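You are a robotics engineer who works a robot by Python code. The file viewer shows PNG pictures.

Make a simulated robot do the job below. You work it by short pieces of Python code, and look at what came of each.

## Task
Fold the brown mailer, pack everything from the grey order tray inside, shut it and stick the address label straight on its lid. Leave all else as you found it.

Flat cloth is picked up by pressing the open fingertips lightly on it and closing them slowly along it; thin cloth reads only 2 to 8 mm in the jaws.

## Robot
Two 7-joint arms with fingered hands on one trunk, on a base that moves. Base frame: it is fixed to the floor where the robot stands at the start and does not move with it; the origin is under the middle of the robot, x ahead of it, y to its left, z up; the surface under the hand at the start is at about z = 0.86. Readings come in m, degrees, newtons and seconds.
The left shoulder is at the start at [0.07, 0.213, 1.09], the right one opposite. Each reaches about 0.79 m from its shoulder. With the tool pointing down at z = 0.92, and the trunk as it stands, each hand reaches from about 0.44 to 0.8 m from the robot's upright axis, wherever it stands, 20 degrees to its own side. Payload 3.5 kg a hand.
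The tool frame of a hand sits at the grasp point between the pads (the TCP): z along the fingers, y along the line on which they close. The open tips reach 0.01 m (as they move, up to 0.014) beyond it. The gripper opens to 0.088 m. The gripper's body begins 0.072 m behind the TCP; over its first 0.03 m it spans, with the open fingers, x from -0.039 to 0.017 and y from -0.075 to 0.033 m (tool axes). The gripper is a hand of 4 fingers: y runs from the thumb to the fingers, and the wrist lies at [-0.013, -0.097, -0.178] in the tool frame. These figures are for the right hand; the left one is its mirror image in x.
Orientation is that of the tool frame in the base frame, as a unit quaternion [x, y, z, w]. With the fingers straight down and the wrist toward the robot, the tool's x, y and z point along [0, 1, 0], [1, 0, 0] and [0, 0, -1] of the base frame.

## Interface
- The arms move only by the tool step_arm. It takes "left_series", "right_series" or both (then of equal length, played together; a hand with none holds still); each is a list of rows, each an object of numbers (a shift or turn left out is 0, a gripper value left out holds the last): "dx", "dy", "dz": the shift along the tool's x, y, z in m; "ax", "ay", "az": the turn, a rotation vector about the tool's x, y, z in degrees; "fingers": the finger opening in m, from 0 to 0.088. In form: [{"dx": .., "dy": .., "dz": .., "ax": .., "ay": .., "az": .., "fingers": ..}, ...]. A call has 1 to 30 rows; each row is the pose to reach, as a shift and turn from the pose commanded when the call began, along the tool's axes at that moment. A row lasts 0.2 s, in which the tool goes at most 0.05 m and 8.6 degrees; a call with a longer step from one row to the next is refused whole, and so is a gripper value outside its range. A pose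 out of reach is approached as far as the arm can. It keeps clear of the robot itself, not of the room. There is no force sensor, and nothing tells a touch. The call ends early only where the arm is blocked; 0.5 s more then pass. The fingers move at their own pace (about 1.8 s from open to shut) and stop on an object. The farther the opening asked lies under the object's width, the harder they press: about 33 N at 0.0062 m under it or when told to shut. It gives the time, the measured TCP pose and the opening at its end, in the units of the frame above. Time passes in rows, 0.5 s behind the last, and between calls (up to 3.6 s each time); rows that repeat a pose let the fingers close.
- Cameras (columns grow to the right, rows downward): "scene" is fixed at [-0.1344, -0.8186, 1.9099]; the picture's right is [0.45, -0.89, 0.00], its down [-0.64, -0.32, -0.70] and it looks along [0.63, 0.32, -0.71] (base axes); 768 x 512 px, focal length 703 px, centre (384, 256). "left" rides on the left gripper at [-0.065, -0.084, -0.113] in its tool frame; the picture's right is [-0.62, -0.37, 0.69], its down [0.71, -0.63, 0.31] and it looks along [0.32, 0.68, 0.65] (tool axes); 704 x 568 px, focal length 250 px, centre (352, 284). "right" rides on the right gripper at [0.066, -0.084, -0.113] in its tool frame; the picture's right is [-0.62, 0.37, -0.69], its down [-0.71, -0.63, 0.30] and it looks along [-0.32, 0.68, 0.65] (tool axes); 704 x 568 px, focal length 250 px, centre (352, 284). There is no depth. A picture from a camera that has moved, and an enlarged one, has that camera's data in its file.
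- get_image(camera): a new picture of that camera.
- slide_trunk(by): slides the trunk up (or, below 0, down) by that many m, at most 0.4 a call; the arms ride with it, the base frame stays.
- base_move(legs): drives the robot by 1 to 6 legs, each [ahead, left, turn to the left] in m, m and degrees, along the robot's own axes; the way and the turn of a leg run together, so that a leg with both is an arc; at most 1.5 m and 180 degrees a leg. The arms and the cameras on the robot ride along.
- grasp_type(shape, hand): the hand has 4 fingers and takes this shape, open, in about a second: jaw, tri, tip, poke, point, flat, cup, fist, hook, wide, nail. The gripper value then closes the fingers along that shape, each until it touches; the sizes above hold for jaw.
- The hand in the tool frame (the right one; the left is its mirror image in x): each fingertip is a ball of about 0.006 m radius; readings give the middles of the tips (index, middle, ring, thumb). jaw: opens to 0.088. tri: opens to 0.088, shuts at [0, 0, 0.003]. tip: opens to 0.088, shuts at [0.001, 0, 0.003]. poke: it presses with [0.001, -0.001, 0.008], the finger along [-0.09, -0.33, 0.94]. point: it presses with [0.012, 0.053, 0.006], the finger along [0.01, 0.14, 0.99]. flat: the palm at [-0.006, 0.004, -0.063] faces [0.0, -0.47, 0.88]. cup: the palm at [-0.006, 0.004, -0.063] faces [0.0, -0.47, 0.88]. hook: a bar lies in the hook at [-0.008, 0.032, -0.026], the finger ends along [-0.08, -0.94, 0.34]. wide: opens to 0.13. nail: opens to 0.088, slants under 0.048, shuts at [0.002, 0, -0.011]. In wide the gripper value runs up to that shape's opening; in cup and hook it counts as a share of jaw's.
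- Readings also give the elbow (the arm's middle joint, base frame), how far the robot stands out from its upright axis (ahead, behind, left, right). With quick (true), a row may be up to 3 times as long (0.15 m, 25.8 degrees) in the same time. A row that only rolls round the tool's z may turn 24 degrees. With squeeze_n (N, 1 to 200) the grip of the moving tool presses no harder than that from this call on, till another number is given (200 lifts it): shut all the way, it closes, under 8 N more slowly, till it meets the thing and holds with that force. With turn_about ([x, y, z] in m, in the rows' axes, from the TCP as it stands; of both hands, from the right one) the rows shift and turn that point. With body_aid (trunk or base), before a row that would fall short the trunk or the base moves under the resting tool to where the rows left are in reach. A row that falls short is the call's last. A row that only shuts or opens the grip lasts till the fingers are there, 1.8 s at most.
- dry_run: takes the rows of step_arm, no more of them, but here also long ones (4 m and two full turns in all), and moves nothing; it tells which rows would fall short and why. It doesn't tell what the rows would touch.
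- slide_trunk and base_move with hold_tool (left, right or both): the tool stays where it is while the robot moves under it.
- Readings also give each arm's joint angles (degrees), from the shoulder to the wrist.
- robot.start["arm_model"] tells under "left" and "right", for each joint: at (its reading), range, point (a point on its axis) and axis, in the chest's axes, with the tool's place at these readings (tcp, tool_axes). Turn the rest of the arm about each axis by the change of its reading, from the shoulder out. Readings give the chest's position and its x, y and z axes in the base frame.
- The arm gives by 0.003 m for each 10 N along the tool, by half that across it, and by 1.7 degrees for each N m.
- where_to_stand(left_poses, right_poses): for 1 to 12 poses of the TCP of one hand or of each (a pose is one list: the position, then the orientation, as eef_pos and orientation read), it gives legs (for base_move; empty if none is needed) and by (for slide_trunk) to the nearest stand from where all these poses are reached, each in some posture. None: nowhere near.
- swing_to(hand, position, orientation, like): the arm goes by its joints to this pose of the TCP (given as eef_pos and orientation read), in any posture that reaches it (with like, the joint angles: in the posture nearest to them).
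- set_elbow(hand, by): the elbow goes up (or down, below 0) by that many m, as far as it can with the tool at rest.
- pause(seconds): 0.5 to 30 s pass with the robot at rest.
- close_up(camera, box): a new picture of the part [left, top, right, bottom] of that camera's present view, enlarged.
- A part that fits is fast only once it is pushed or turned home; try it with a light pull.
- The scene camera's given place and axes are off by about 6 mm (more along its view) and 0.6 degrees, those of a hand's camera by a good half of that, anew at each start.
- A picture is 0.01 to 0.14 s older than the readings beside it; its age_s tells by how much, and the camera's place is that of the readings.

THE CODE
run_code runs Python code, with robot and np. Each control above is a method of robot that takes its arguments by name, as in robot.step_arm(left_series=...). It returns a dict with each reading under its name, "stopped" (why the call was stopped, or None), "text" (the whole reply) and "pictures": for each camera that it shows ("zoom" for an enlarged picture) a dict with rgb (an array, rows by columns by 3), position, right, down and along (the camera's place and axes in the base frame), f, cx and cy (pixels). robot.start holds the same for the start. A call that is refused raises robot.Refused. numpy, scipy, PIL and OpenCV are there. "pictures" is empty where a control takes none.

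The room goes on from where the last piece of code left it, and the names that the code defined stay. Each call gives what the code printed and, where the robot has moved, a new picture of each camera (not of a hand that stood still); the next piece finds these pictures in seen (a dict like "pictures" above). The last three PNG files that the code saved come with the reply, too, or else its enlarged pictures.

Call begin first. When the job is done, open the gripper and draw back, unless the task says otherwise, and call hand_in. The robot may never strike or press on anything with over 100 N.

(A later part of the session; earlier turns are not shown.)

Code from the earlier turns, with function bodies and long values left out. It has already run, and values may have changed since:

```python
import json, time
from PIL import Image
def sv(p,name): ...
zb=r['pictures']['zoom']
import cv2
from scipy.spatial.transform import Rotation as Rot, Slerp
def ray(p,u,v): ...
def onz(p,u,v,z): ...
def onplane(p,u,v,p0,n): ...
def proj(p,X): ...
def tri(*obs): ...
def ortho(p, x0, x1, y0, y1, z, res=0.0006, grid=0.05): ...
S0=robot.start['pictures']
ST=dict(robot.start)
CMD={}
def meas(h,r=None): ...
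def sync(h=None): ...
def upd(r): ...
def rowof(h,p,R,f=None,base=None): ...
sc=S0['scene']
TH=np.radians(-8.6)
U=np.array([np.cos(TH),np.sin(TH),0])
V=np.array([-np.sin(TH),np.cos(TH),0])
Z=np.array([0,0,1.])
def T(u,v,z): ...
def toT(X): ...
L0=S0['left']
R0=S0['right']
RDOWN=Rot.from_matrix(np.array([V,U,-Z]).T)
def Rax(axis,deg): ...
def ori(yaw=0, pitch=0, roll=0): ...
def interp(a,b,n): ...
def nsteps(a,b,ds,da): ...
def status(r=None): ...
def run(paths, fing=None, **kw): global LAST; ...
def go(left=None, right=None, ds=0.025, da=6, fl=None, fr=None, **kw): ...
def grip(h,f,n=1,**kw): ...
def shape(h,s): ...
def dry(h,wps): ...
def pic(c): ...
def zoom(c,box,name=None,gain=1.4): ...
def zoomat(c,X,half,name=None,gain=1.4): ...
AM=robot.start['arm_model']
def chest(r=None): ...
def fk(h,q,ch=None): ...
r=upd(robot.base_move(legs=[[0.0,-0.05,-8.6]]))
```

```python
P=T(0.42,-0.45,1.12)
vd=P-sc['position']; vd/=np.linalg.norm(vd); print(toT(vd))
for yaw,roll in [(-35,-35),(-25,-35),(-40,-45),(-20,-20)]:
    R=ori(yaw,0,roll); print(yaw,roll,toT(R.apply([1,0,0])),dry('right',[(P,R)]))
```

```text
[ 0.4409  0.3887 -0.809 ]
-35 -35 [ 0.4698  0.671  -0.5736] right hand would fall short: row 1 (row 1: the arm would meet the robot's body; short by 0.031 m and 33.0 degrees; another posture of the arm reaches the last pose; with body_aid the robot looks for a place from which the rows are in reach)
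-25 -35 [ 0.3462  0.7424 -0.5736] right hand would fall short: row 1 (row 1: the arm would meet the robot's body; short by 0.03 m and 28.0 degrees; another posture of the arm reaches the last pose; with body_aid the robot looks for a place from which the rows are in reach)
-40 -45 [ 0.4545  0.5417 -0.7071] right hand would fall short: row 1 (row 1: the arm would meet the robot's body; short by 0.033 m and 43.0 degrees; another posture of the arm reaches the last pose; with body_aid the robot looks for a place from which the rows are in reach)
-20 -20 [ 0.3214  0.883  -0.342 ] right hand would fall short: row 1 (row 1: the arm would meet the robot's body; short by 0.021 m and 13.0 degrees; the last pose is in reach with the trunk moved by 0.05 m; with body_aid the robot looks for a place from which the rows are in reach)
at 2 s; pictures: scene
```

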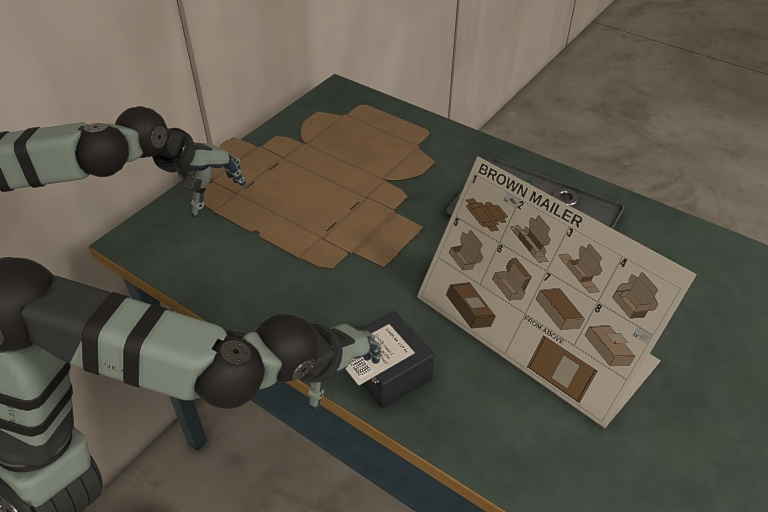

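```python
def _rm(a,th):
    x,y,z=a;c=np.cos(th);s=np.sin(th);C=1-c
    return np.array([[c+x*x*C,x*y*C-z*s,x*z*C+y*s],[y*x*C+z*s,c+y*y*C,y*z*C-x*s],[z*x*C-y*s,z*y*C+x*s,c+z*z*C]])
AMn={h:dict(pt=np.array(m['point']),ax=np.array(m['axis'])/np.linalg.norm(m['axis'],axis=1)[:,None],at=np.array(m['at']),tcp=np.array(m['tcp']),R=Rot.from_matrix(np.array(m['tool_axes']).T).as_matrix(),rng=np.array(m['range'])) for h,m in AM.items()}
def fkc(h,q):
    m=AMn[h];R=np.eye(3);t=np.zeros(3);P=np.zeros((7,3));A=np.zeros((7,3))
    for i in range(7):
        p=R@m['pt'][i]+t;a=R@m['ax'][i];P[i]=p;A[i]=a
        Q=_rm(a,np.radians(q[i]-m['at'][i]));R=Q@R;t=Q@(t-p)+p
    return R@m['tcp']+t,R@m['R'],P,A
def ikc(h,p,R,q0,it=60,center=0.0):
    rng=AMn[h]['rng'];q=np.array(q0,float);mid=rng.mean(1);half=(rng[:,1]-rng[:,0])/2
    for k in range(it):
        x,Rq,P,A=fkc(h,q)
        e=np.r_[p-x,0.25*cv2.Rodrigues(R@Rq.T)[0].ravel()]
        if np.linalg.norm(e)<2e-4 and (center==0 or k>25): return q,True
        J=np.r_[np.cross(A,x-P).T,0.25*A.T]
        Ji=J.T@np.linalg.inv(J@J.T+1e-4*np.eye(6))
        dq=np.degrees(Ji@e)
        if center and k<25:
            g=-((q-mid)/half)**5*center; dq+=g-Ji@(J@g)
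        dq*=min(1,20/np.abs(dq).max())
        q=np.clip(q+dq,rng[:,0]+0.5,rng[:,1]-0.5)
    return q,np.linalg.norm(e)<1e-3
def margin(h,q): rng=AMn[h]['rng']; return np.minimum(q-rng[:,0],rng[:,1]-q).min()
def mkchest(u,v,z,yaw=0): return T(u,v,z),Rax(Z,np.degrees(TH)+yaw)
rs_=np.random.RandomState(0)
def iks(h,p,R,ch=None,n=12,seeds=()):
    cp,cR=ch or chest(); pc=cR.inv().apply(np.array(p)-cp);Rc=(cR.inv()*R).as_matrix()
    rng=AMn[h]['rng'];out=[]
    for q0 in list(seeds)+[rs_.uniform(rng[:,0],rng[:,1])*0.7+0.3*rng.mean(1) for _ in range(n)]:
        q,ok=ikc(h,pc,Rc,q0,center=15)
        if ok and not any(np.abs(q-o[1]).max()<15 for o in out):
            P=cR.apply(fkc(h,q)[2])+cp
            out.append((margin(h,q),q,toT(P[3]),toT(P[4])))
    return sorted(out,key=lambda o:-o[0])
t0=time.time()
for zc in [1.1,1.27]:
  for h,v in [('left',0.05),('right',-0.1)]:
    for yaw in [-90,-45,0,45,90]:
        s=iks(h,T(0.68,v,0.88),ori(yaw),mkchest(0.1,-0.05,zc))
        print(zc,h,yaw,[(round(o[0]),o[1].round().astype(int).tolist(),o[2].round(2).tolist()) for o in s[:2]])
print(time.time()-t0)
```

```text
1.1 left -90 [(42, [110, 19, 43, 64, 16, -52, -102], [0.44, 0.24, 1.18]), (41, [103, 21, 62, 59, 43, -48, -123], [0.45, 0.25, 1.15])]
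1.1 left -45 [(53, [112, 30, 55, 89, 31, -9, -69], [0.42, 0.29, 1.18]), (32, [94, 35, 86, 85, 52, 0, -84], [0.43, 0.31, 1.12])]
1.1 left 0 [(34, [123, 11, 40, 96, 40, 8, -8], [0.42, 0.2, 1.24]), (29, [113, 20, 60, 93, 55, 15, -18], [0.44, 0.24, 1.2])]
1.1 left 45 [(13, [120, -10, 37, 77, 64, -12, 35], [0.43, 0.1, 1.22]), (6, [125, -17, 24, 81, 49, -20, 44], [0.41, 0.07, 1.24])]
1.1 left 90 []
1.1 right -90 []
1.1 right -45 [(8, [115, -15, 43, 66, 71, -13, 31], [0.43, -0.16, 1.2])]
1.1 right 0 [(30, [119, 7, 49, 90, 48, 8, -7], [0.44, -0.28, 1.23]), (12, [131, -11, 22, 93, 21, -1, 12], [0.4, -0.2, 1.27])]
1.1 right 45 [(44, [104, 26, 69, 85, 40, -3, -71], [0.44, -0.37, 1.16]), (34, [123, 11, 29, 88, 5, -11, -46], [0.43, -0.3, 1.24])]
1.1 right 90 [(29, [112, 6, 18, 61, -28, -48, -67], [0.45, -0.28, 1.19]), (25, [111, 2, 6, 56, -46, -45, -53], [0.45, -0.27, 1.18])]
1.27 left -90 [(36, [82, 13, 53, 41, 24, -48, -123], [0.46, 0.21, 1.21]), (36, [85, 13, 42, 44, 7, -49, -108], [0.46, 0.21, 1.22])]
1.27 left -45 [(47, [70, 30, 90, 72, 37, 7, -102], [0.42, 0.29, 1.18]), (37, [98, 14, 26, 75, -4, -3, -60], [0.46, 0.22, 1.28])]
1.27 left 0 [(38, [92, 15, 50, 81, 37, 27, -25], [0.46, 0.22, 1.26]), (25, [101, 2, 26, 82, 24, 19, -5], [0.46, 0.16, 1.3])]
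1.27 left 45 [(23, [42, 8, 124, 70, -15, 92, -105], [0.38, 0.18, 1.06]), (14, [46, 7, 133, 66, 38, 91, -61], [0.39, 0.18, 1.08])]
1.27 left 90 [(11, [55, -12, 131, 28, -17, 100, -74], [0.41, 0.08, 1.13]), (8, [58, -11, 139, 26, 21, 99, -41], [0.42, 0.09, 1.14])]
1.27 right -90 []
1.27 right -45 [(8, [81, -15, 57, 38, 73, 18, 15], [0.44, -0.16, 1.21]), (1, [89, -22, 29, 47, 61, -6, 34], [0.44, -0.14, 1.24])]
1.27 right 0 [(36, [76, 15, 78, 74, 48, 39, -42], [0.45, -0.31, 1.2]), (25, [95, 2, 42, 76, 36, 21, -12], [0.46, -0.25, 1.27])]
1.27 right 45 [(46, [78, 23, 74, 71, 30, 5, -90], [0.44, -0.35, 1.2]), (42, [87, 19, 54, 72, 18, 1, -76], [0.45, -0.33, 1.24])]
1.27 right 90 [(30, [81, 7, 54, 38, 24, -47, -119], [0.46, -0.27, 1.21]), (26, [84, 3, 21, 38, -24, -47, -77], [0.46, -0.27, 1.22])]
4.573121786117554
at 2 s; pictures: none, as the robot has not moved
```

```python
r=upd(robot.slide_trunk(by=0.10)); sync(); status()
P=T(0.55,-0.12,1.08)
vd=P-sc['position']; vd/=np.linalg.norm(vd); print(toT(vd))
for yaw,roll in [(-40,-42),(-40,-30),(-30,-35)]:
    R=ori(yaw,0,roll); print(yaw,roll,toT(R.apply([1,0,0])),dry('left',[(P,R)]))
    print([(round(o[0]),o[1].round().astype(int).tolist(),o[2].round(2).tolist()) for o in iks('left',P,R)[:3]])
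```

```text
L T [ 0.5421 -0.1102  1.2487] err [0. 0. 0.] deg 0.0 w 0.0877 q [150.6, -14.8, 50.5, 61.9, 57.9, -40.8, -9.6] elb [0.22 0.07 1.42]
R T [ 0.3867 -0.4783  1.2325] err [0. 0. 0.] deg 0.0 w 0.0878 q [169.8, -2.9, -66.2, 107.2, -56.5, -34.8, -15.7] elb [ 0.14 -0.27  1.48]
[ 0.4567  0.5781 -0.6762]
-40 -42 [ 0.4777  0.5693 -0.6691] every row is in reach
[(43, [102, 20, 80, 74, 33, -31, -41], [0.36, 0.24, 1.25]), (41, [112, 18, 60, 76, 10, -34, -25], [0.35, 0.23, 1.28]), (25, [123, 2, 20, 72, -39, -29, 8], [0.34, 0.17, 1.33])]
-40 -30 [ 0.5567  0.6634 -0.5   ] every row is in reach
[(39, [115, 16, 63, 79, 24, -28, -34], [0.34, 0.22, 1.3]), (38, [104, 18, 86, 75, 46, -21, -49], [0.36, 0.23, 1.26]), (25, [129, 2, 26, 79, -21, -28, -4], [0.32, 0.16, 1.36])]
-30 -35 [ 0.4096  0.7094 -0.5736] every row is in reach
[(44, [110, 21, 73, 85, 30, -16, -29], [0.35, 0.25, 1.28]), (19, [134, -4, 14, 84, -34, -16, 12], [0.31, 0.13, 1.37]), (0, [133, -22, -14, 78, -61, -2, 31], [0.3, 0.06, 1.36])]
at 3 s; pictures: scene, right, left
```

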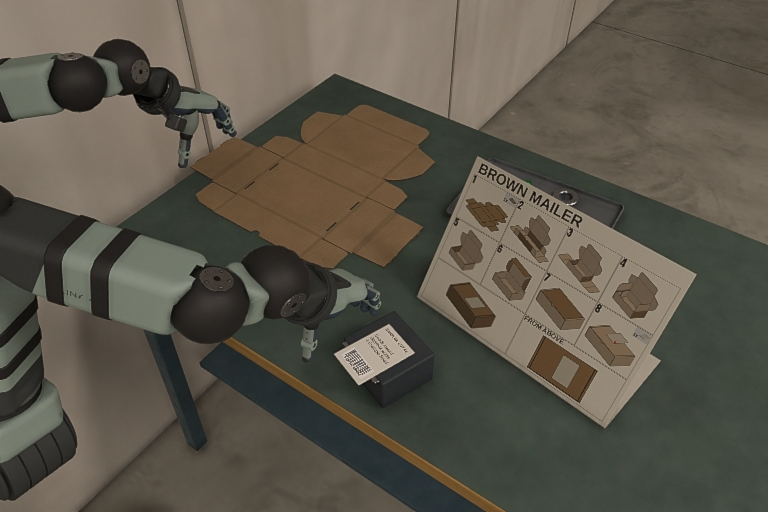

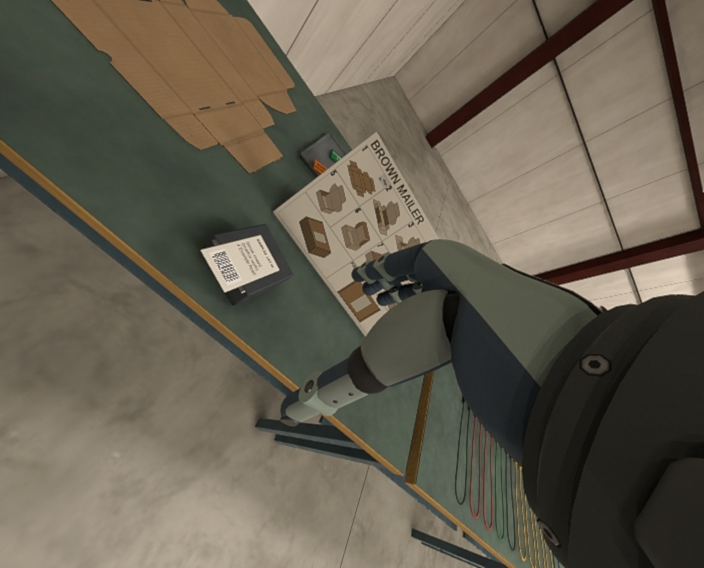

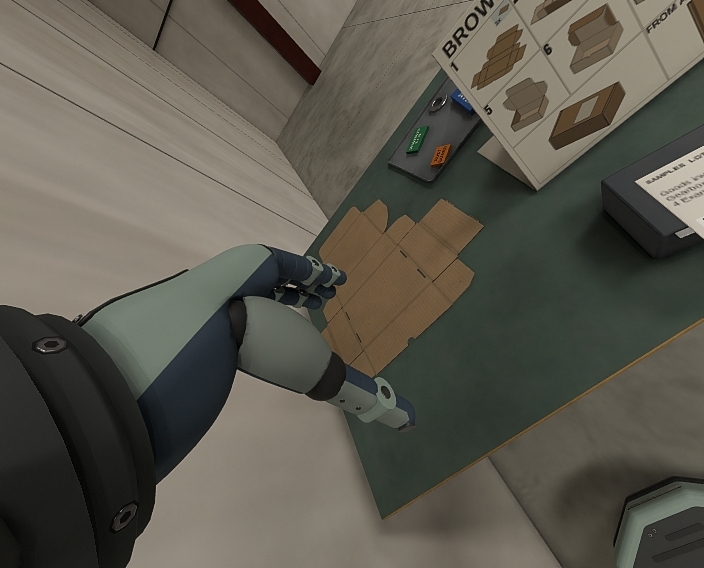

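```python
r=upd(robot.base_move(legs=[[0.0,-0.07,0.4]])); sync(); print(r['robot x, y, heading'])
R=ori(-38,0,-42)
go(left=(P,R)); status()
def toolview(p,h,x=0.0,y0=-0.13,y1=0.11,z0=-0.16,z1=0.03,res=0.0004,off=(0,0,0)):
    pp,RR=meas(h)
    ys=np.arange(y0,y1,res);zs=np.arange(z0,z1,res)
    Pt=np.stack([np.full((len(zs),len(ys)),x),np.repeat(ys[None],len(zs),0),np.repeat(zs[:,None],len(ys),1)],-1)
    uv=proj(p,Pt@RR.as_matrix().T+pp+np.array(off)).astype(np.float32)
    im=cv2.remap(p['rgb'].astype(np.uint8),uv[...,0]-.5,uv[...,1]-.5,cv2.INTER_CUBIC)
    im=np.clip(im*1.7,0,255).astype(np.uint8)
    for y in np.arange(np.ceil(y0/0.02)*0.02,y1,0.02):
        for z in np.arange(np.ceil(z0/0.02)*0.02,z1,0.02):
            cv2.drawMarker(im,(int((y-y0)/res),int((z-z0)/res)),(0,255,255),cv2.MARKER_CROSS,15 if abs(y)+abs(z)<1e-6 else 4,1)
    for t in ST[h+'_fingertips']:
        cv2.circle(im,(int((t[1]-y0)/res),int((t[2]-z0)/res)),int(0.006/res),(255,0,0),1)
    return im
ims=[];HV={}
def snap(name):
    z=zoomat('scene',CMD['left'][0]+CMD['left'][1].apply([0,-0.01,-0.06]),95)
    im=toolview(z,'left'); cv2.putText(im,name,(5,20),0,0.7,(255,255,0),2); ims.append(im); HV[name]=(z,dict(ST))
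    print(name,ST['left_gripper_width'],ST['left_fingertips'])
snap('jaw 88')
grip('left',0.0); snap('jaw 0')
shape('left','nail'); snap('nail 88')
grip('left',0.045); snap('nail 45')
grip('left',0.02); snap('nail 20')
grip('left',0.0); snap('nail 0')
Image.fromarray(np.vstack([np.hstack(ims[0:2]),np.hstack(ims[2:4])])).save('a.png')
Image.fromarray(np.hstack(ims[4:6])).save('b.png')
```

```text
[-0.0136, -0.1219, -8.5]
L T [ 0.5474 -0.1186  1.0812] err [-2.7  1.4  1.1] deg 0.3 w 0.0877 q [114.2, 29.6, 58.5, 83.8, 12.5, -35.2, -29.8] elb [0.32 0.22 1.29]
R T [ 0.3894 -0.5463  1.2336] err [1.  2.  1.1] deg 0.2 w 0.0878 q [169.9, -2.8, -66.3, 107.1, -56.6, -34.9, -15.7] elb [ 0.14 -0.34  1.48]
jaw 88 0.0877 [[-0.0053, 0.0491, 0.0021], [0.0095, 0.05, 0.003], [0.0221, 0.0501, -0.0003], [0.0006, -0.0497, 0.0008]]
jaw 0 0.0001 [[-0.0048, 0.0034, 0.0046], [0.0091, 0.0032, 0.0023], [0.0232, 0.0031, 0.0001], [0.0002, -0.0058, 0.0031]]
nail 88 0.08 [[-0.0012, 0.0411, 0.0039], [0.0071, -0.0051, -0.0381], [0.021, -0.0069, -0.0453], [0.0003, -0.0429, 0.0032]]
nail 45 0.0428 [[-0.0003, 0.0277, -0.01], [0.0073, -0.0026, -0.0385], [0.021, -0.006, -0.0458], [0.0006, -0.03, -0.0105]]
nail 20 0.0193 [[-0.0014, 0.0146, -0.0097], [0.0073, -0.0026, -0.0385], [0.0208, -0.0054, -0.0471], [-0.0016, -0.0161, -0.012]]
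nail 0 0.0002 [[-0.0033, 0.0042, -0.0097], [0.0073, -0.0026, -0.0385], [0.0208, -0.0054, -0.0471], [-0.0016, -0.0054, -0.011]]
at 18 s; pictures: scene, right, left, a.png, b.png
```

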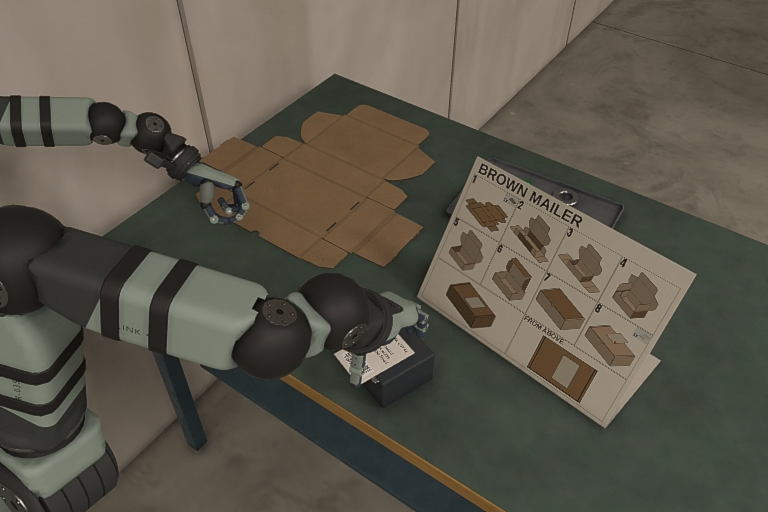

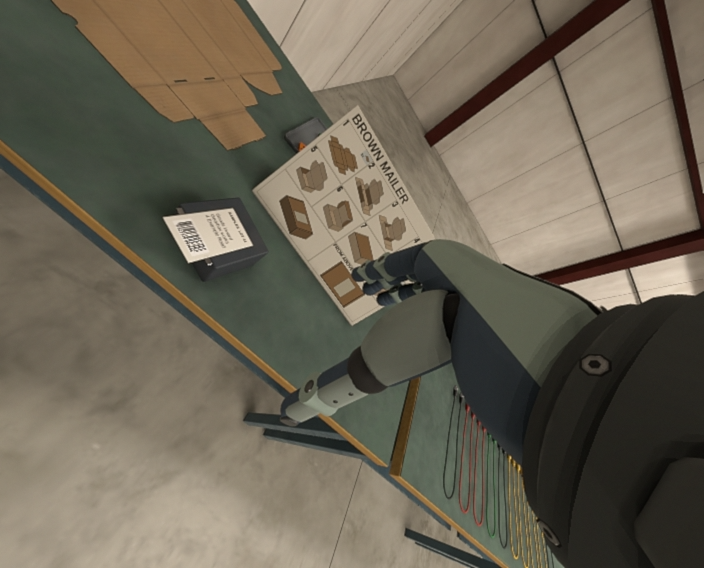

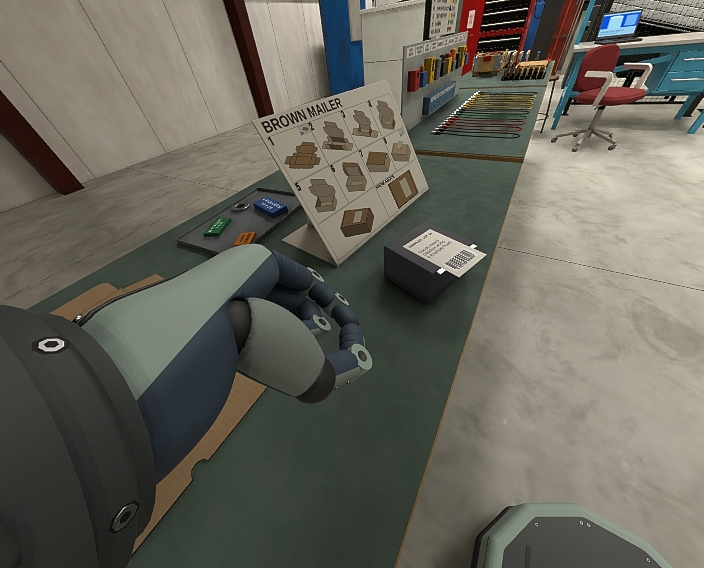

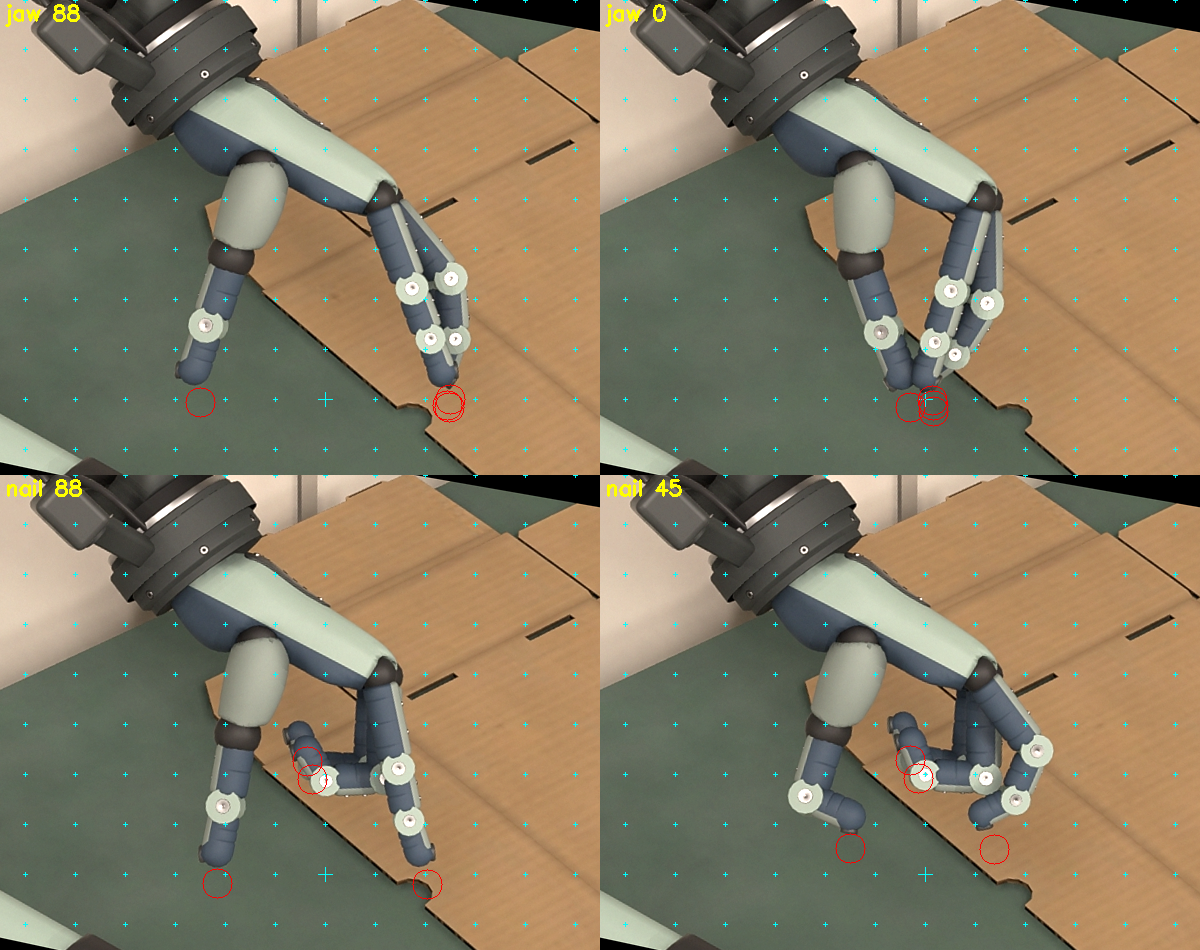

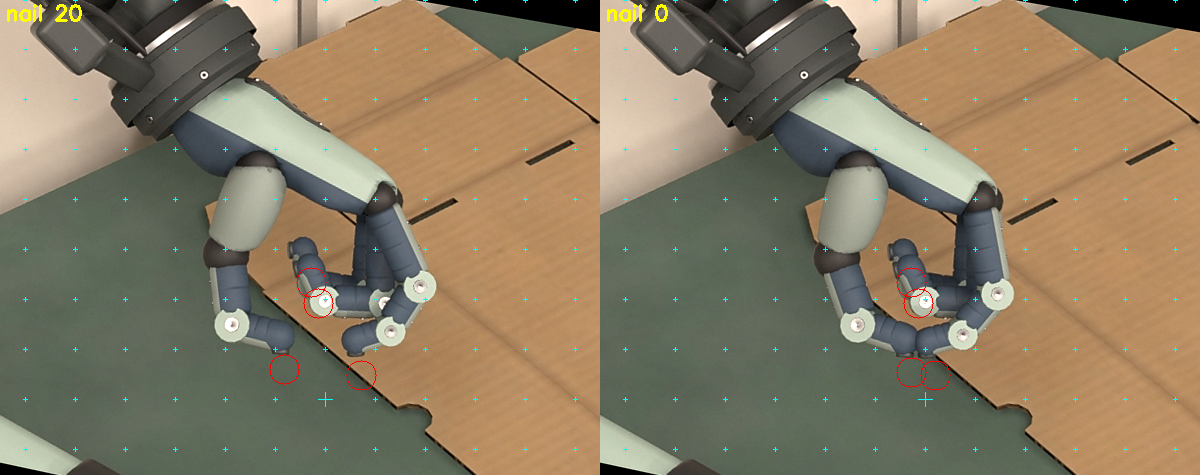

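```python
grip('left',0.03)
z=zoomat('scene',CMD['left'][0]+CMD['left'][1].apply([0,0,-0.025]),30,'c.png',1.8)
ims=[]
OFF=CMD['left'][1].apply([0,-0.0025,-0.0125])
def snap(name):
    z=zoomat('scene',CMD['left'][0]+CMD['left'][1].apply([0,-0.01,-0.06]),95)
    im=toolview(z,'left',off=OFF,y0=-0.11,y1=0.11,z0=-0.13); cv2.putText(im,name,(5,20),0,0.7,(255,255,0),2); ims.append(im); HV[name]=(z,dict(ST))
    print(name,ST['left_gripper_width'],ST['left_fingertips'])
for s in ['poke','point','flat','hook','wide','tip']:
    shape('left',s); snap(s)
grip('left',0.0); snap('tip 0')
shape('left','jaw'); grip('left',0.03); snap('jaw 30')
Image.fromarray(np.vstack([np.hstack(ims[0:2]),np.hstack(ims[2:4])])).save('a.png')
Image.fromarray(np.vstack([np.hstack(ims[4:6]),np.hstack(ims[6:8])])).save('b.png')
```

```text
poke 0.0001 [[-0.0014, 0.0036, 0.0037], [0.0081, -0.002, -0.0352], [0.0208, -0.0053, -0.0443], [-0.0099, 0.0, -0.0324]]
point 0.0001 [[-0.0103, 0.0509, 0.0018], [0.0086, -0.0068, -0.0427], [0.0205, -0.0093, -0.0482], [-0.0159, 0.028, -0.0231]]
flat 0.0001 [[-0.0102, 0.0769, -0.0156], [0.0089, 0.0848, -0.0118], [0.0271, 0.0753, -0.0136], [-0.0361, 0.0461, -0.0404]]
hook 0.0402 [[-0.0073, 0.0293, -0.0125], [0.0077, 0.034, -0.0078], [0.0236, 0.0276, -0.0122], [-0.0397, 0.0422, -0.0354]]
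wide 0.1085 [[-0.0041, 0.0687, -0.0121], [0.0092, 0.0688, -0.0099], [0.0244, 0.0669, -0.0117], [-0.0071, -0.0666, -0.0083]]
tip 0.0825 [[-0.0005, 0.0499, 0.0012], [0.0093, -0.0018, -0.0365], [0.0209, -0.0058, -0.0441], [-0.0014, -0.0508, 0.0008]]
tip 0 0.0002 [[-0.0024, 0.0045, 0.0032], [0.0076, -0.0031, -0.0401], [0.0208, -0.0061, -0.0454], [0.0003, -0.0039, 0.0023]]
jaw 30 0.03 [[-0.0055, 0.0209, 0.0036], [0.0098, 0.0206, 0.0034], [0.0234, 0.022, -0.0001], [-0.0006, -0.0205, 0.0027]]
at 34 s; pictures: scene, left, c.png, a.png, b.png
```

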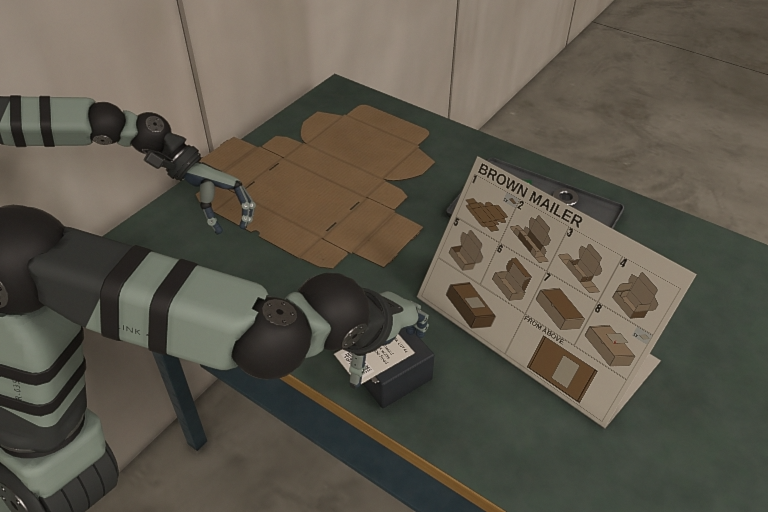

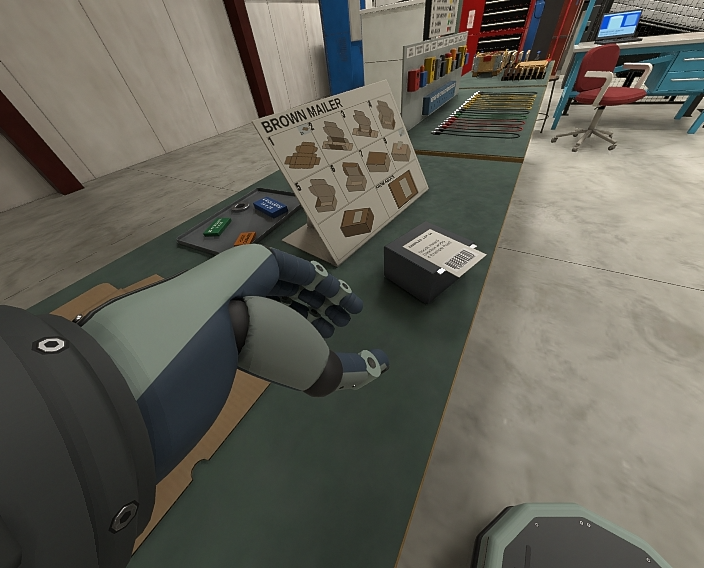

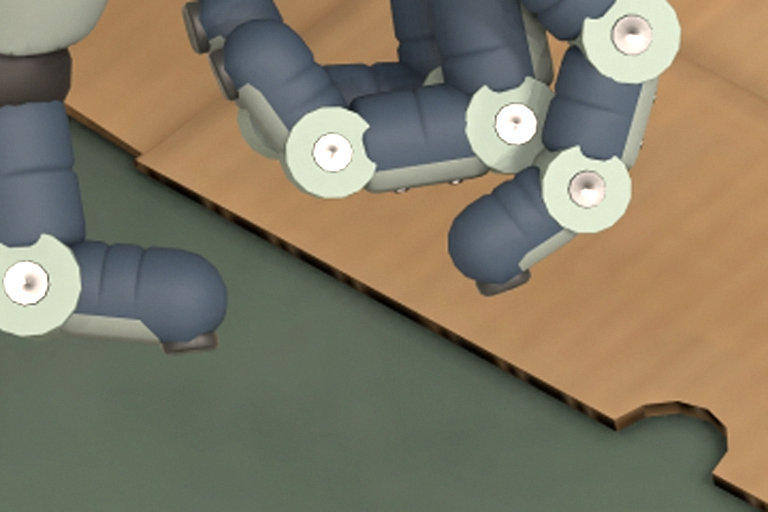

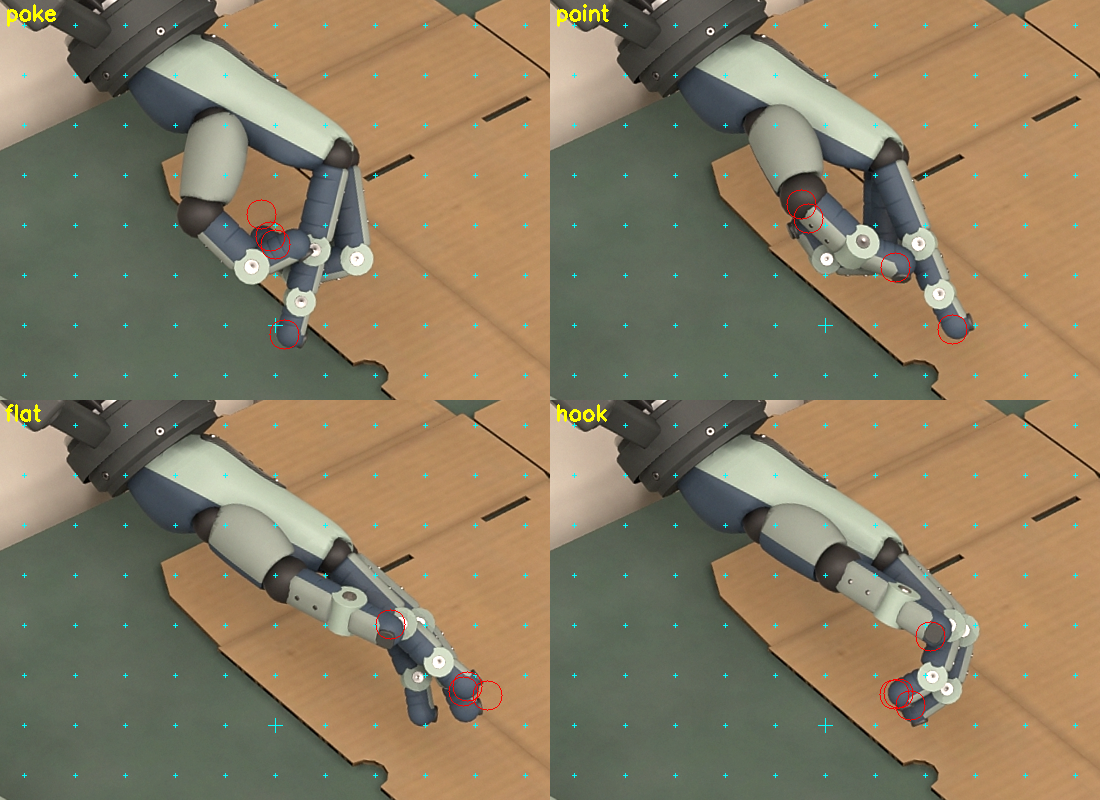

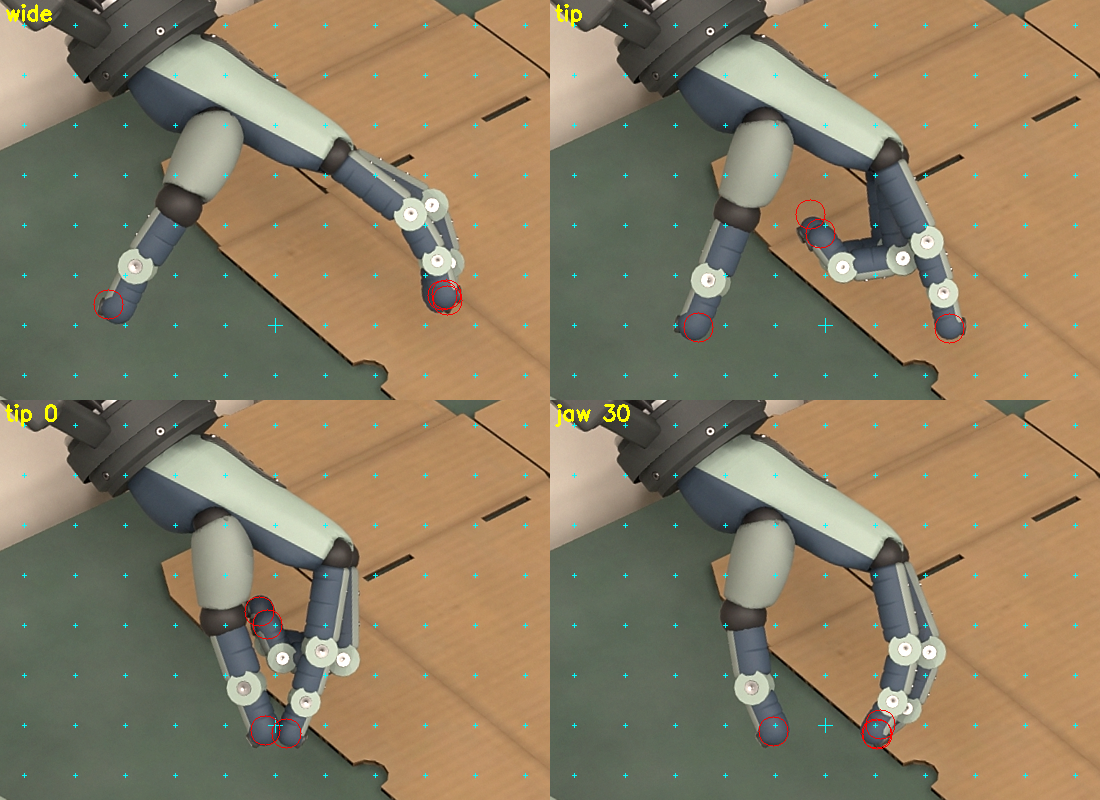

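```python
shape('left','jaw')
print(dry('right',[(T(0.50,-0.36,1.12),ori(25))]),dry('left',[(T(0.52,0.02,1.10),ori(-25))]))
go(left=(T(0.52,0.02,1.10),ori(-25)),right=(T(0.50,-0.33,1.10),ori(25)),ds=0.03); status()
r=upd(robot.base_move(legs=[[0.15,0,0]])); sync(); print(r['robot x, y, heading'],r['stands out']); status()
```

```text
every row is in reach every row is in reach
L T [0.5186 0.0212 1.1017] err [-1.5  1.1  1.6] deg 0.5 w 0.0866 q [145.0, 35.1, 45.2, 112.0, 39.7, -8.9, -37.2] elb [0.23 0.25 1.39]
R T [ 0.4992 -0.3296  1.101 ] err [-0.9  0.4  0.9] deg 0.4 w 0.0878 q [155.2, -14.6, -32.1, 115.6, -49.5, -8.9, -17.7] elb [ 0.22 -0.27  1.44]
[0.1334, -0.1394, -8.4] [0.583, 0.265, 0.44, 0.323]
L T [0.6695 0.0192 1.1005] err [0. 0. 0.] deg 0.0 w 0.0866 q [144.9, 35.0, 45.2, 111.9, 39.7, -8.9, -37.2] elb [0.39 0.24 1.38]
R T [ 0.6517 -0.3302  1.1002] err [0. 0. 0.] deg 0.0 w 0.0878 q [155.1, -14.5, -32.1, 115.4, -49.5, -9.0, -17.6] elb [ 0.37 -0.27  1.44]
at 40 s; pictures: scene, right, left
```

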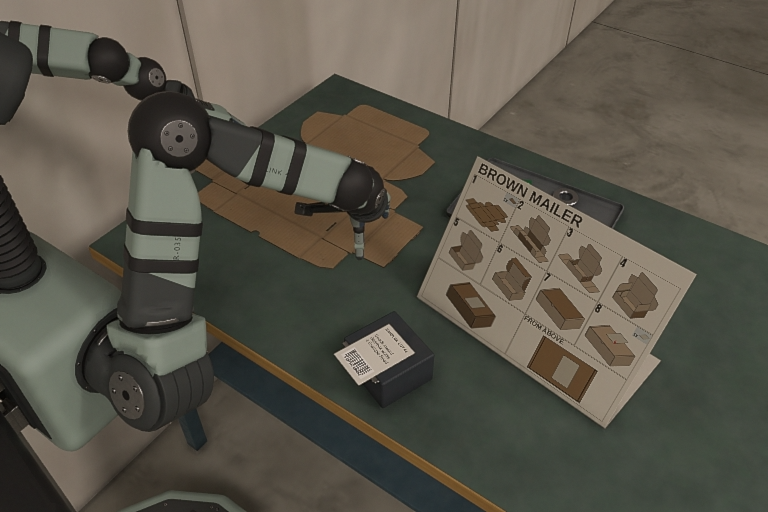

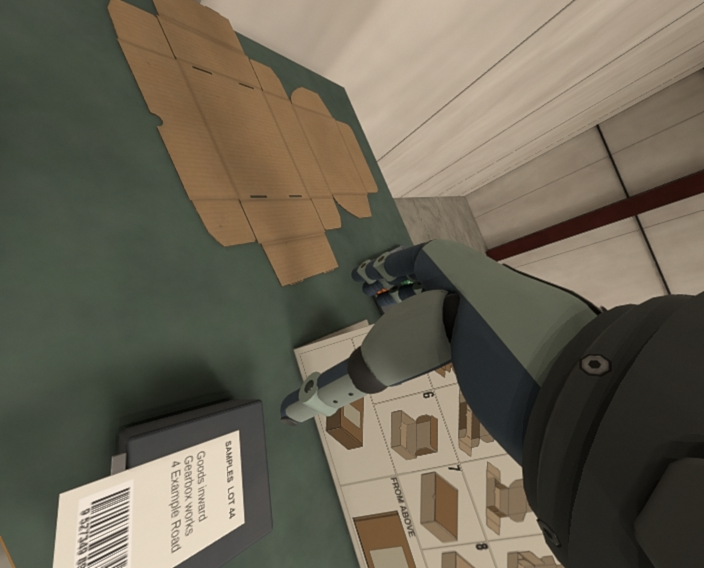

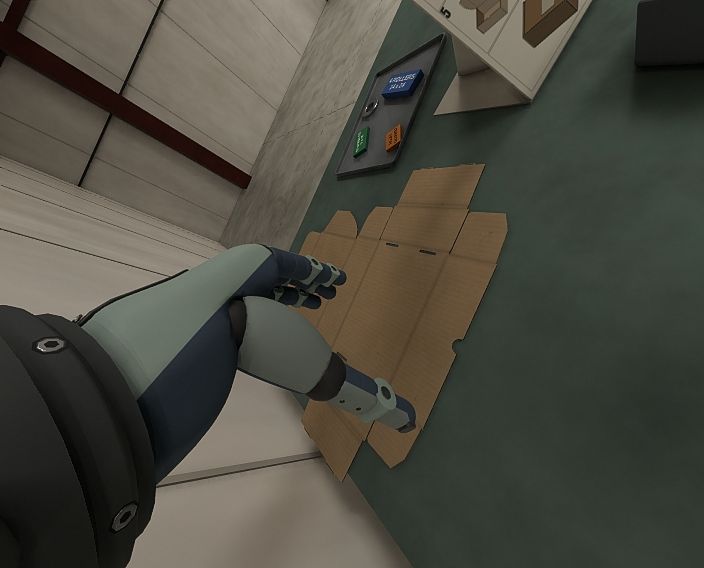

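```python
CAL=[('left',S0['left']),('right',S0['right']),('left',seen['left']),('right',seen['right'])]
print({k:v for k,v in seen['left'].items() if k!='rgb'})
poses=[((T(0.80,0.08,1.02),ori(-20,-10)),(T(0.76,-0.18,1.02),ori(20,-10))),
       ((T(0.74,0.10,0.97),ori(-10,0)),(T(0.80,-0.15,1.08),ori(0,-20))),
       ((T(0.82,0.12,1.08),ori(0,-25)),(T(0.72,-0.15,0.97),ori(15,0)))]
for l,rr in poses:
    print(dry('left',[l]),dry('right',[rr]))
for l,rr in poses:
    r=go(left=l,right=rr); robot.pause(seconds=0.5); status()
    CAL+=[('left',pic('left')),('right',pic('right'))]
def orthoT(p,u0,u1,v0,v1,z,res=0.0006,grid=0.05,gain=1.5):
    H=int(round((u1-u0)/res));W=int(round((v1-v0)/res))
    us=u1-np.arange(H)*res; vs=v1-np.arange(W)*res
    P=us[:,None,None]*U+vs[None,:,None]*V+z*Z
    uv=proj(p,P).astype(np.float32)
    im=cv2.remap(p['rgb'].astype(np.uint8),uv[...,0]-0.5,uv[...,1]-0.5,cv2.INTER_CUBIC)
    im=np.clip(im.astype(float)*gain,0,255).astype(np.uint8)
    if grid:
        for x in np.arange(np.ceil(u0/grid)*grid,u1,grid):
            r=int(round((u1-x)/res)); cv2.putText(im,'%.2f'%x,(0,r+4),0,0.4,(255,255,0),1)
            for y in np.arange(np.ceil(v0/grid)*grid,v1,grid):
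                c=int(round((v1-y)/res)); cv2.drawMarker(im,(c,r),(0,255,255),cv2.MARKER_CROSS,5,1)
        for y in np.arange(np.ceil(v0/grid)*grid,v1,grid):
            c=int(round((v1-y)/res)); cv2.putText(im,'%.2f'%y,(c-14,12),0,0.4,(255,255,0),1)
    return im
ims=[orthoT(p,0.68,1.28,-0.3,0.32,0.863,0.0015,0.1) for c,p in CAL[2:]]+[orthoT(zb,0.68,1.28,-0.3,0.32,0.863,0.0015,0.1)]
Image.fromarray(np.vstack([np.hstack(ims[i:i+3]) for i in (0,3,6)])).save('a.png')
```

```text
{'position': array([ 0.5586, -0.0879,  1.2134]), 'right': array([-0.6534, -0.3159, -0.6879]), 'down': array([-0.1316,  0.9424, -0.3077]), 'along': array([ 0.7455, -0.1105, -0.6572]), 'f': 249.9, 'cx': 352.0, 'cy': 284.0, 'age_s': 0.102}
every row is in reach every row is in reach
every row is in reach every row is in reach
every row is in reach every row is in reach
L T [0.8    0.0822 1.0193] err [ 0.   2.1 -0.7] deg 0.5 w 0.0866 q [120.8, 19.8, 36.9, 66.1, 33.7, -28.2, -50.3] elb [0.48 0.18 1.31]
R T [ 0.7599 -0.1788  1.0229] err [-0.2  1.2  2.8] deg 0.3 w 0.0878 q [133.7, -15.0, 0.6, 78.9, -14.3, -25.4, 2.9] elb [ 0.45 -0.26  1.37]
L T [0.7386 0.1003 0.9723] err [-1.4  0.2  2.3] deg 0.4 w 0.0866 q [125.6, 35.6, 36.4, 99.2, 30.6, 5.3, -39.2] elb [0.44 0.25 1.32]
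R T [ 0.7973 -0.1473  1.0817] err [-2.8  2.6  1.7] deg 0.2 w 0.0878 q [121.1, -17.0, 2.8, 40.7, -2.4, -62.5, 19.4] elb [ 0.48 -0.24  1.31]
L T [0.8221 0.1208 1.0808] err [2.  0.7 0.7] deg 0.2 w 0.0866 q [105.5, 2.7, 1.7, 12.0, 11.1, -81.0, -13.9] elb [0.52 0.11 1.24]
R T [ 0.718  -0.1477  0.9716] err [-2.1  2.2  1.6] deg 0.3 w 0.0875 q [135.6, -11.9, 17.8, 99.1, 7.0, 1.9, 2.2] elb [ 0.44 -0.26  1.37]
at 49 s; pictures: scene, right, left, a.png
```

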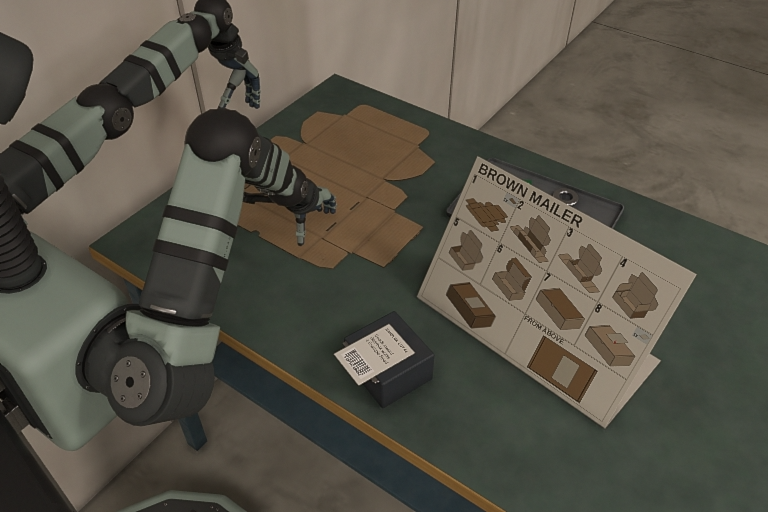

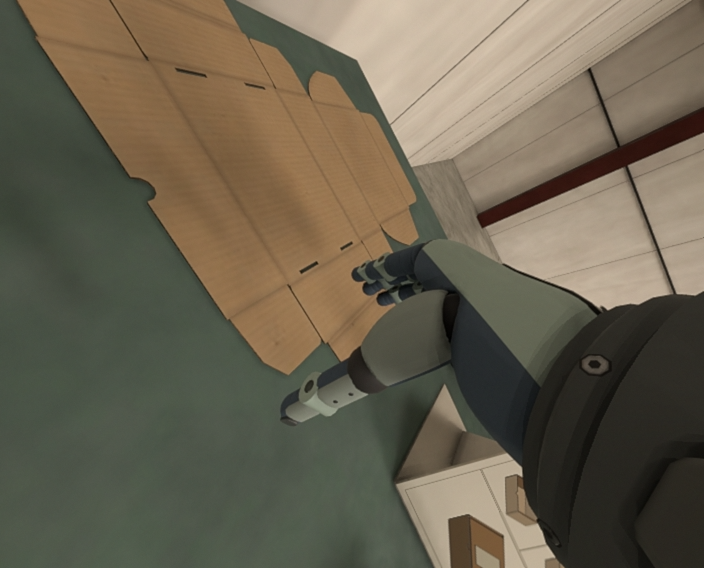

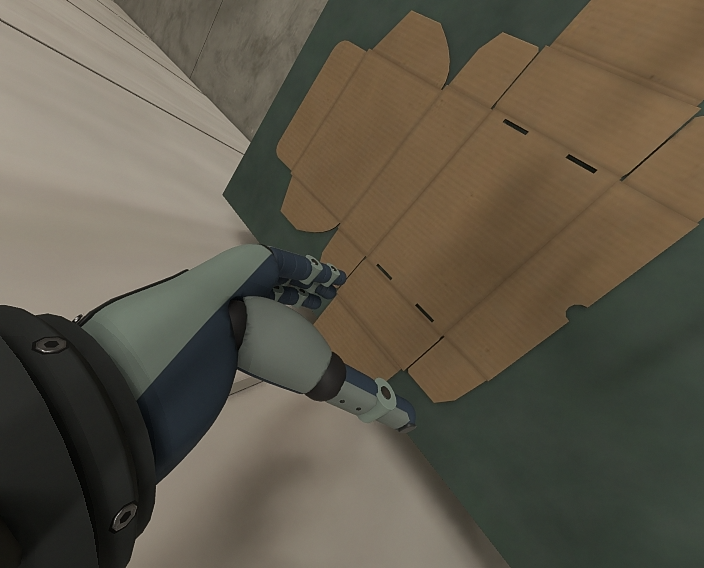

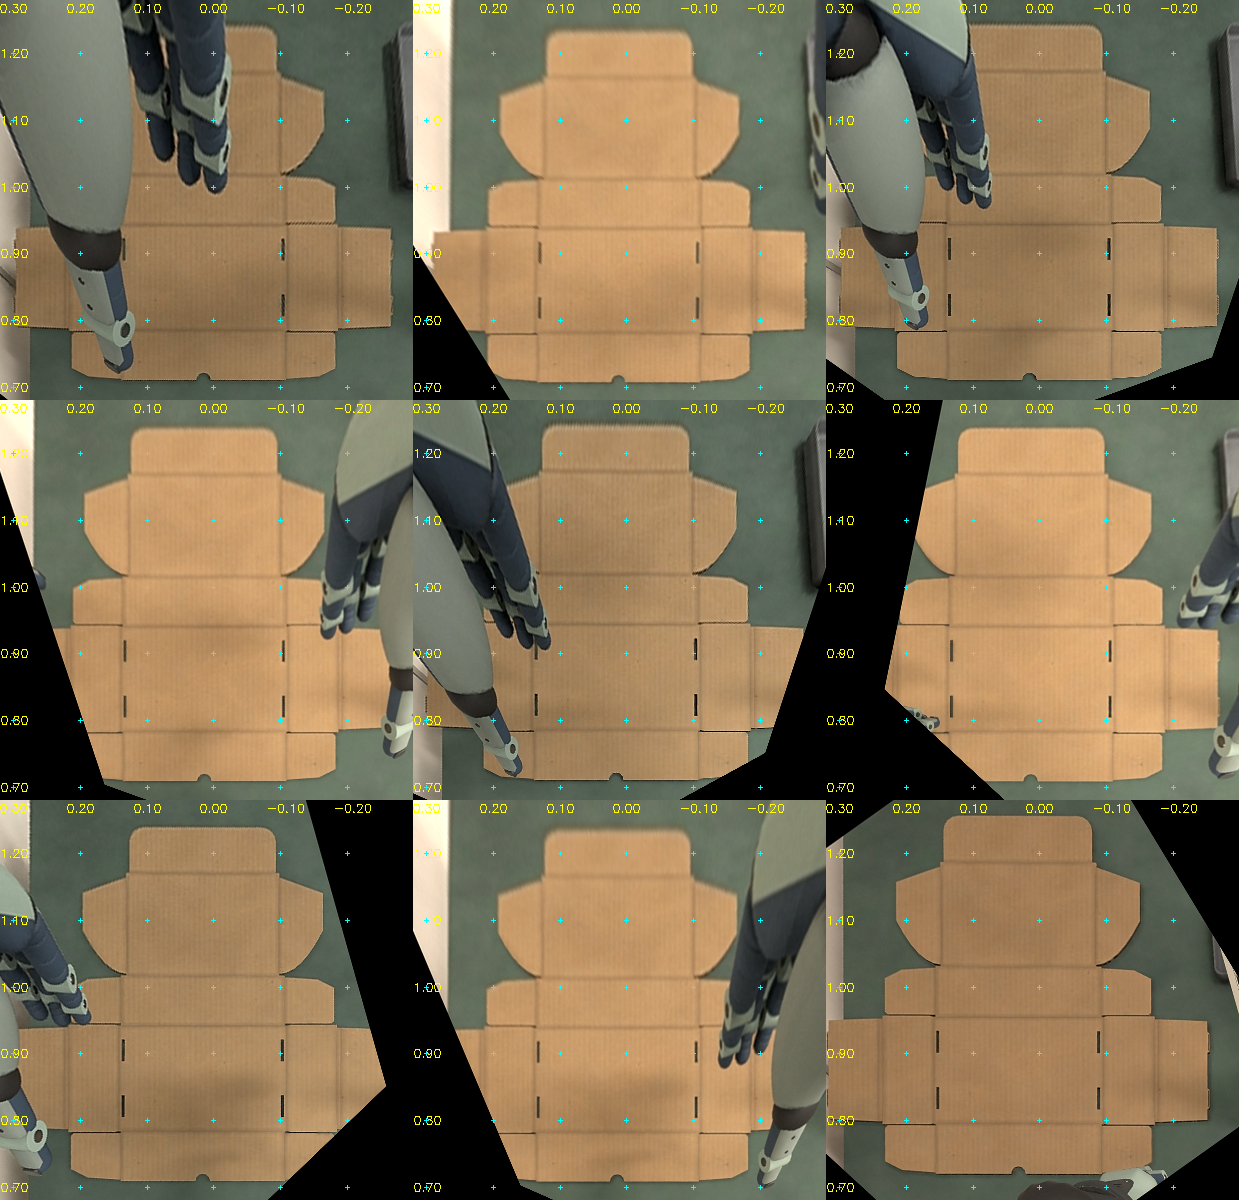

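```python
from scipy.optimize import least_squares
def feat(im):
    f=im.astype(np.float32); g=(f[...,0]-f[...,2]*0.9)/ (f.sum(-1).mean()/3+1e-3)
    return cv2.GaussianBlur(g,(0,0),1.5)
res=0.0005
# feature spots in the scene's rectified view
FS=[(0.917,0.152),(0.833,0.152),(0.917,-0.089),(0.833,-0.089),(0.725,0.031),(1.25,0.135),(1.25,-0.072),(1.157,0.215),(1.157,-0.152),(1.032,0.16),(1.032,-0.098),(1.02,0.225),(1.02,-0.162),(0.95,-0.25),(0.802,-0.25),(0.797,-0.17),(0.797,0.232),(0.735,0.225),(1.185,0.147),(1.185,-0.083),(0.955,0.232),(0.955,-0.17)]
OBS=[]
def patch(p,u,v,h): return orthoT(p,u-h,u+h,v-h,v+h,0.863,res,0,1.0)
for j,(u,v) in enumerate(FS):
    tp=feat(patch(zb,u,v,0.022))
    OBS.append((j,'scene',zb,proj(zb,T(u,v,0.863))))
    for c,p in CAL:
        uv=proj(p,T(u-0.013,v-0.017,0.863))
        if not(15<uv[0]<689 and 15<uv[1]<553): continue
        s=feat(patch(p,u-0.013,v-0.017,0.032))
        m=cv2.matchTemplate(s,tp,cv2.TM_CCOEFF_NORMED); _,mx,_,(cx_,cy_)=cv2.minMaxLoc(m)
        if mx>0.85 and 0<cx_<40 and 0<cy_<40:
            OBS.append((j,c,p,proj(p,T(u-0.013-(cy_-20)*res,v-0.017-(cx_-20)*res,0.863))))
print(len(OBS))
def corr(p,x):
    Rm=np.array([p['right'],p['down'],p['along']]).T
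    q=dict(p); q['position']=np.array(p['position'])+Rm@x[:3]
    Rm=Rm@Rot.from_rotvec(x[3:]).as_matrix()
    q['right'],q['down'],q['along']=Rm.T; return q
cams=['scene','left','right']
# fingertip sightings of the posed left hand in the scene camera (tip 0 picture: centres matched with offset OFF)
zt,stt=HV['tip 0']; pp,RR=meas('left',stt); tipX=pp+RR.apply(stt['left_fingertips'][3]); tipuv=proj(zt,tipX+OFF)
def resid(x):
    cs={c:x[6*i:6*i+6] for i,c in enumerate(cams)}; z=x[18]; P=x[19:].reshape(-1,2); out=[]
    for j,c,p,uv in OBS:
        q=corr(p,cs[c]); out+=list(toT(onz(q,*uv,z))[:2]-P[j])
    out=[o/0.0007 for o in out]
    out+=list((proj(corr(zt,cs['scene']),tipX)-tipuv)/zt['f']*1.25/0.0005)
    out+=list(cs['scene']/[.006,.006,.012,.01,.01,.01])+list(cs['left']/[.003,.003,.005,.006,.006,.006])+list(cs['right']/[.003,.003,.005,.006,.006,.006])
    return np.array(out)
x0=np.r_[np.zeros(18),0.863,(np.array(FS)-[0.013,0.017]).ravel()]
sol=least_squares(resid,x0,loss='soft_l1',x_scale=0.001)
print(sol.x[:18].reshape(3,6),sol.x[18],np.sqrt(np.mean(resid(sol.x)[:2*len(OBS)]**2))*0.7,'mm')
CC={c:sol.x[6*i:6*i+6] for i,c in enumerate(cams)}
```

```text
190
[[ 0.0007  0.006  -0.0023 -0.0056  0.004  -0.0022]
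 [ 0.005  -0.0009 -0.0006  0.0023 -0.0019 -0.0018]
 [ 0.0002  0.0004  0.0001 -0.0016  0.0019 -0.0013]] 0.86202654877298 0.9173400298274256 mm
at 49 s; pictures: none, as the robot has not moved
```

```python
def pic(c): return corr(robot.get_image(camera=c)['pictures'][c],CC[c])
def zoom(c,box,name=None,gain=1.4):
    z=corr(robot.close_up(camera=c,box=[int(round(b)) for b in box])['pictures']['zoom'],CC[c])
    if name: Image.fromarray(np.clip(z['rgb']*float(gain),0,255).astype(np.uint8)).save(name)
    return z
def SN(c): return corr(seen[c],CC[c])
sc=corr(S0['scene'],CC['scene']); zbc=corr(zb,CC['scene'])
Image.fromarray(orthoT(zbc,0.69,1.26,-0.29,0.31,0.862,0.0005,0.02)).save('a.png')
pl=pic('left')
z=zoomat('left',T(0.865,-0.11,0.862),90,'b.png')
```

```text
at 49 s; pictures: a.png, b.png
```

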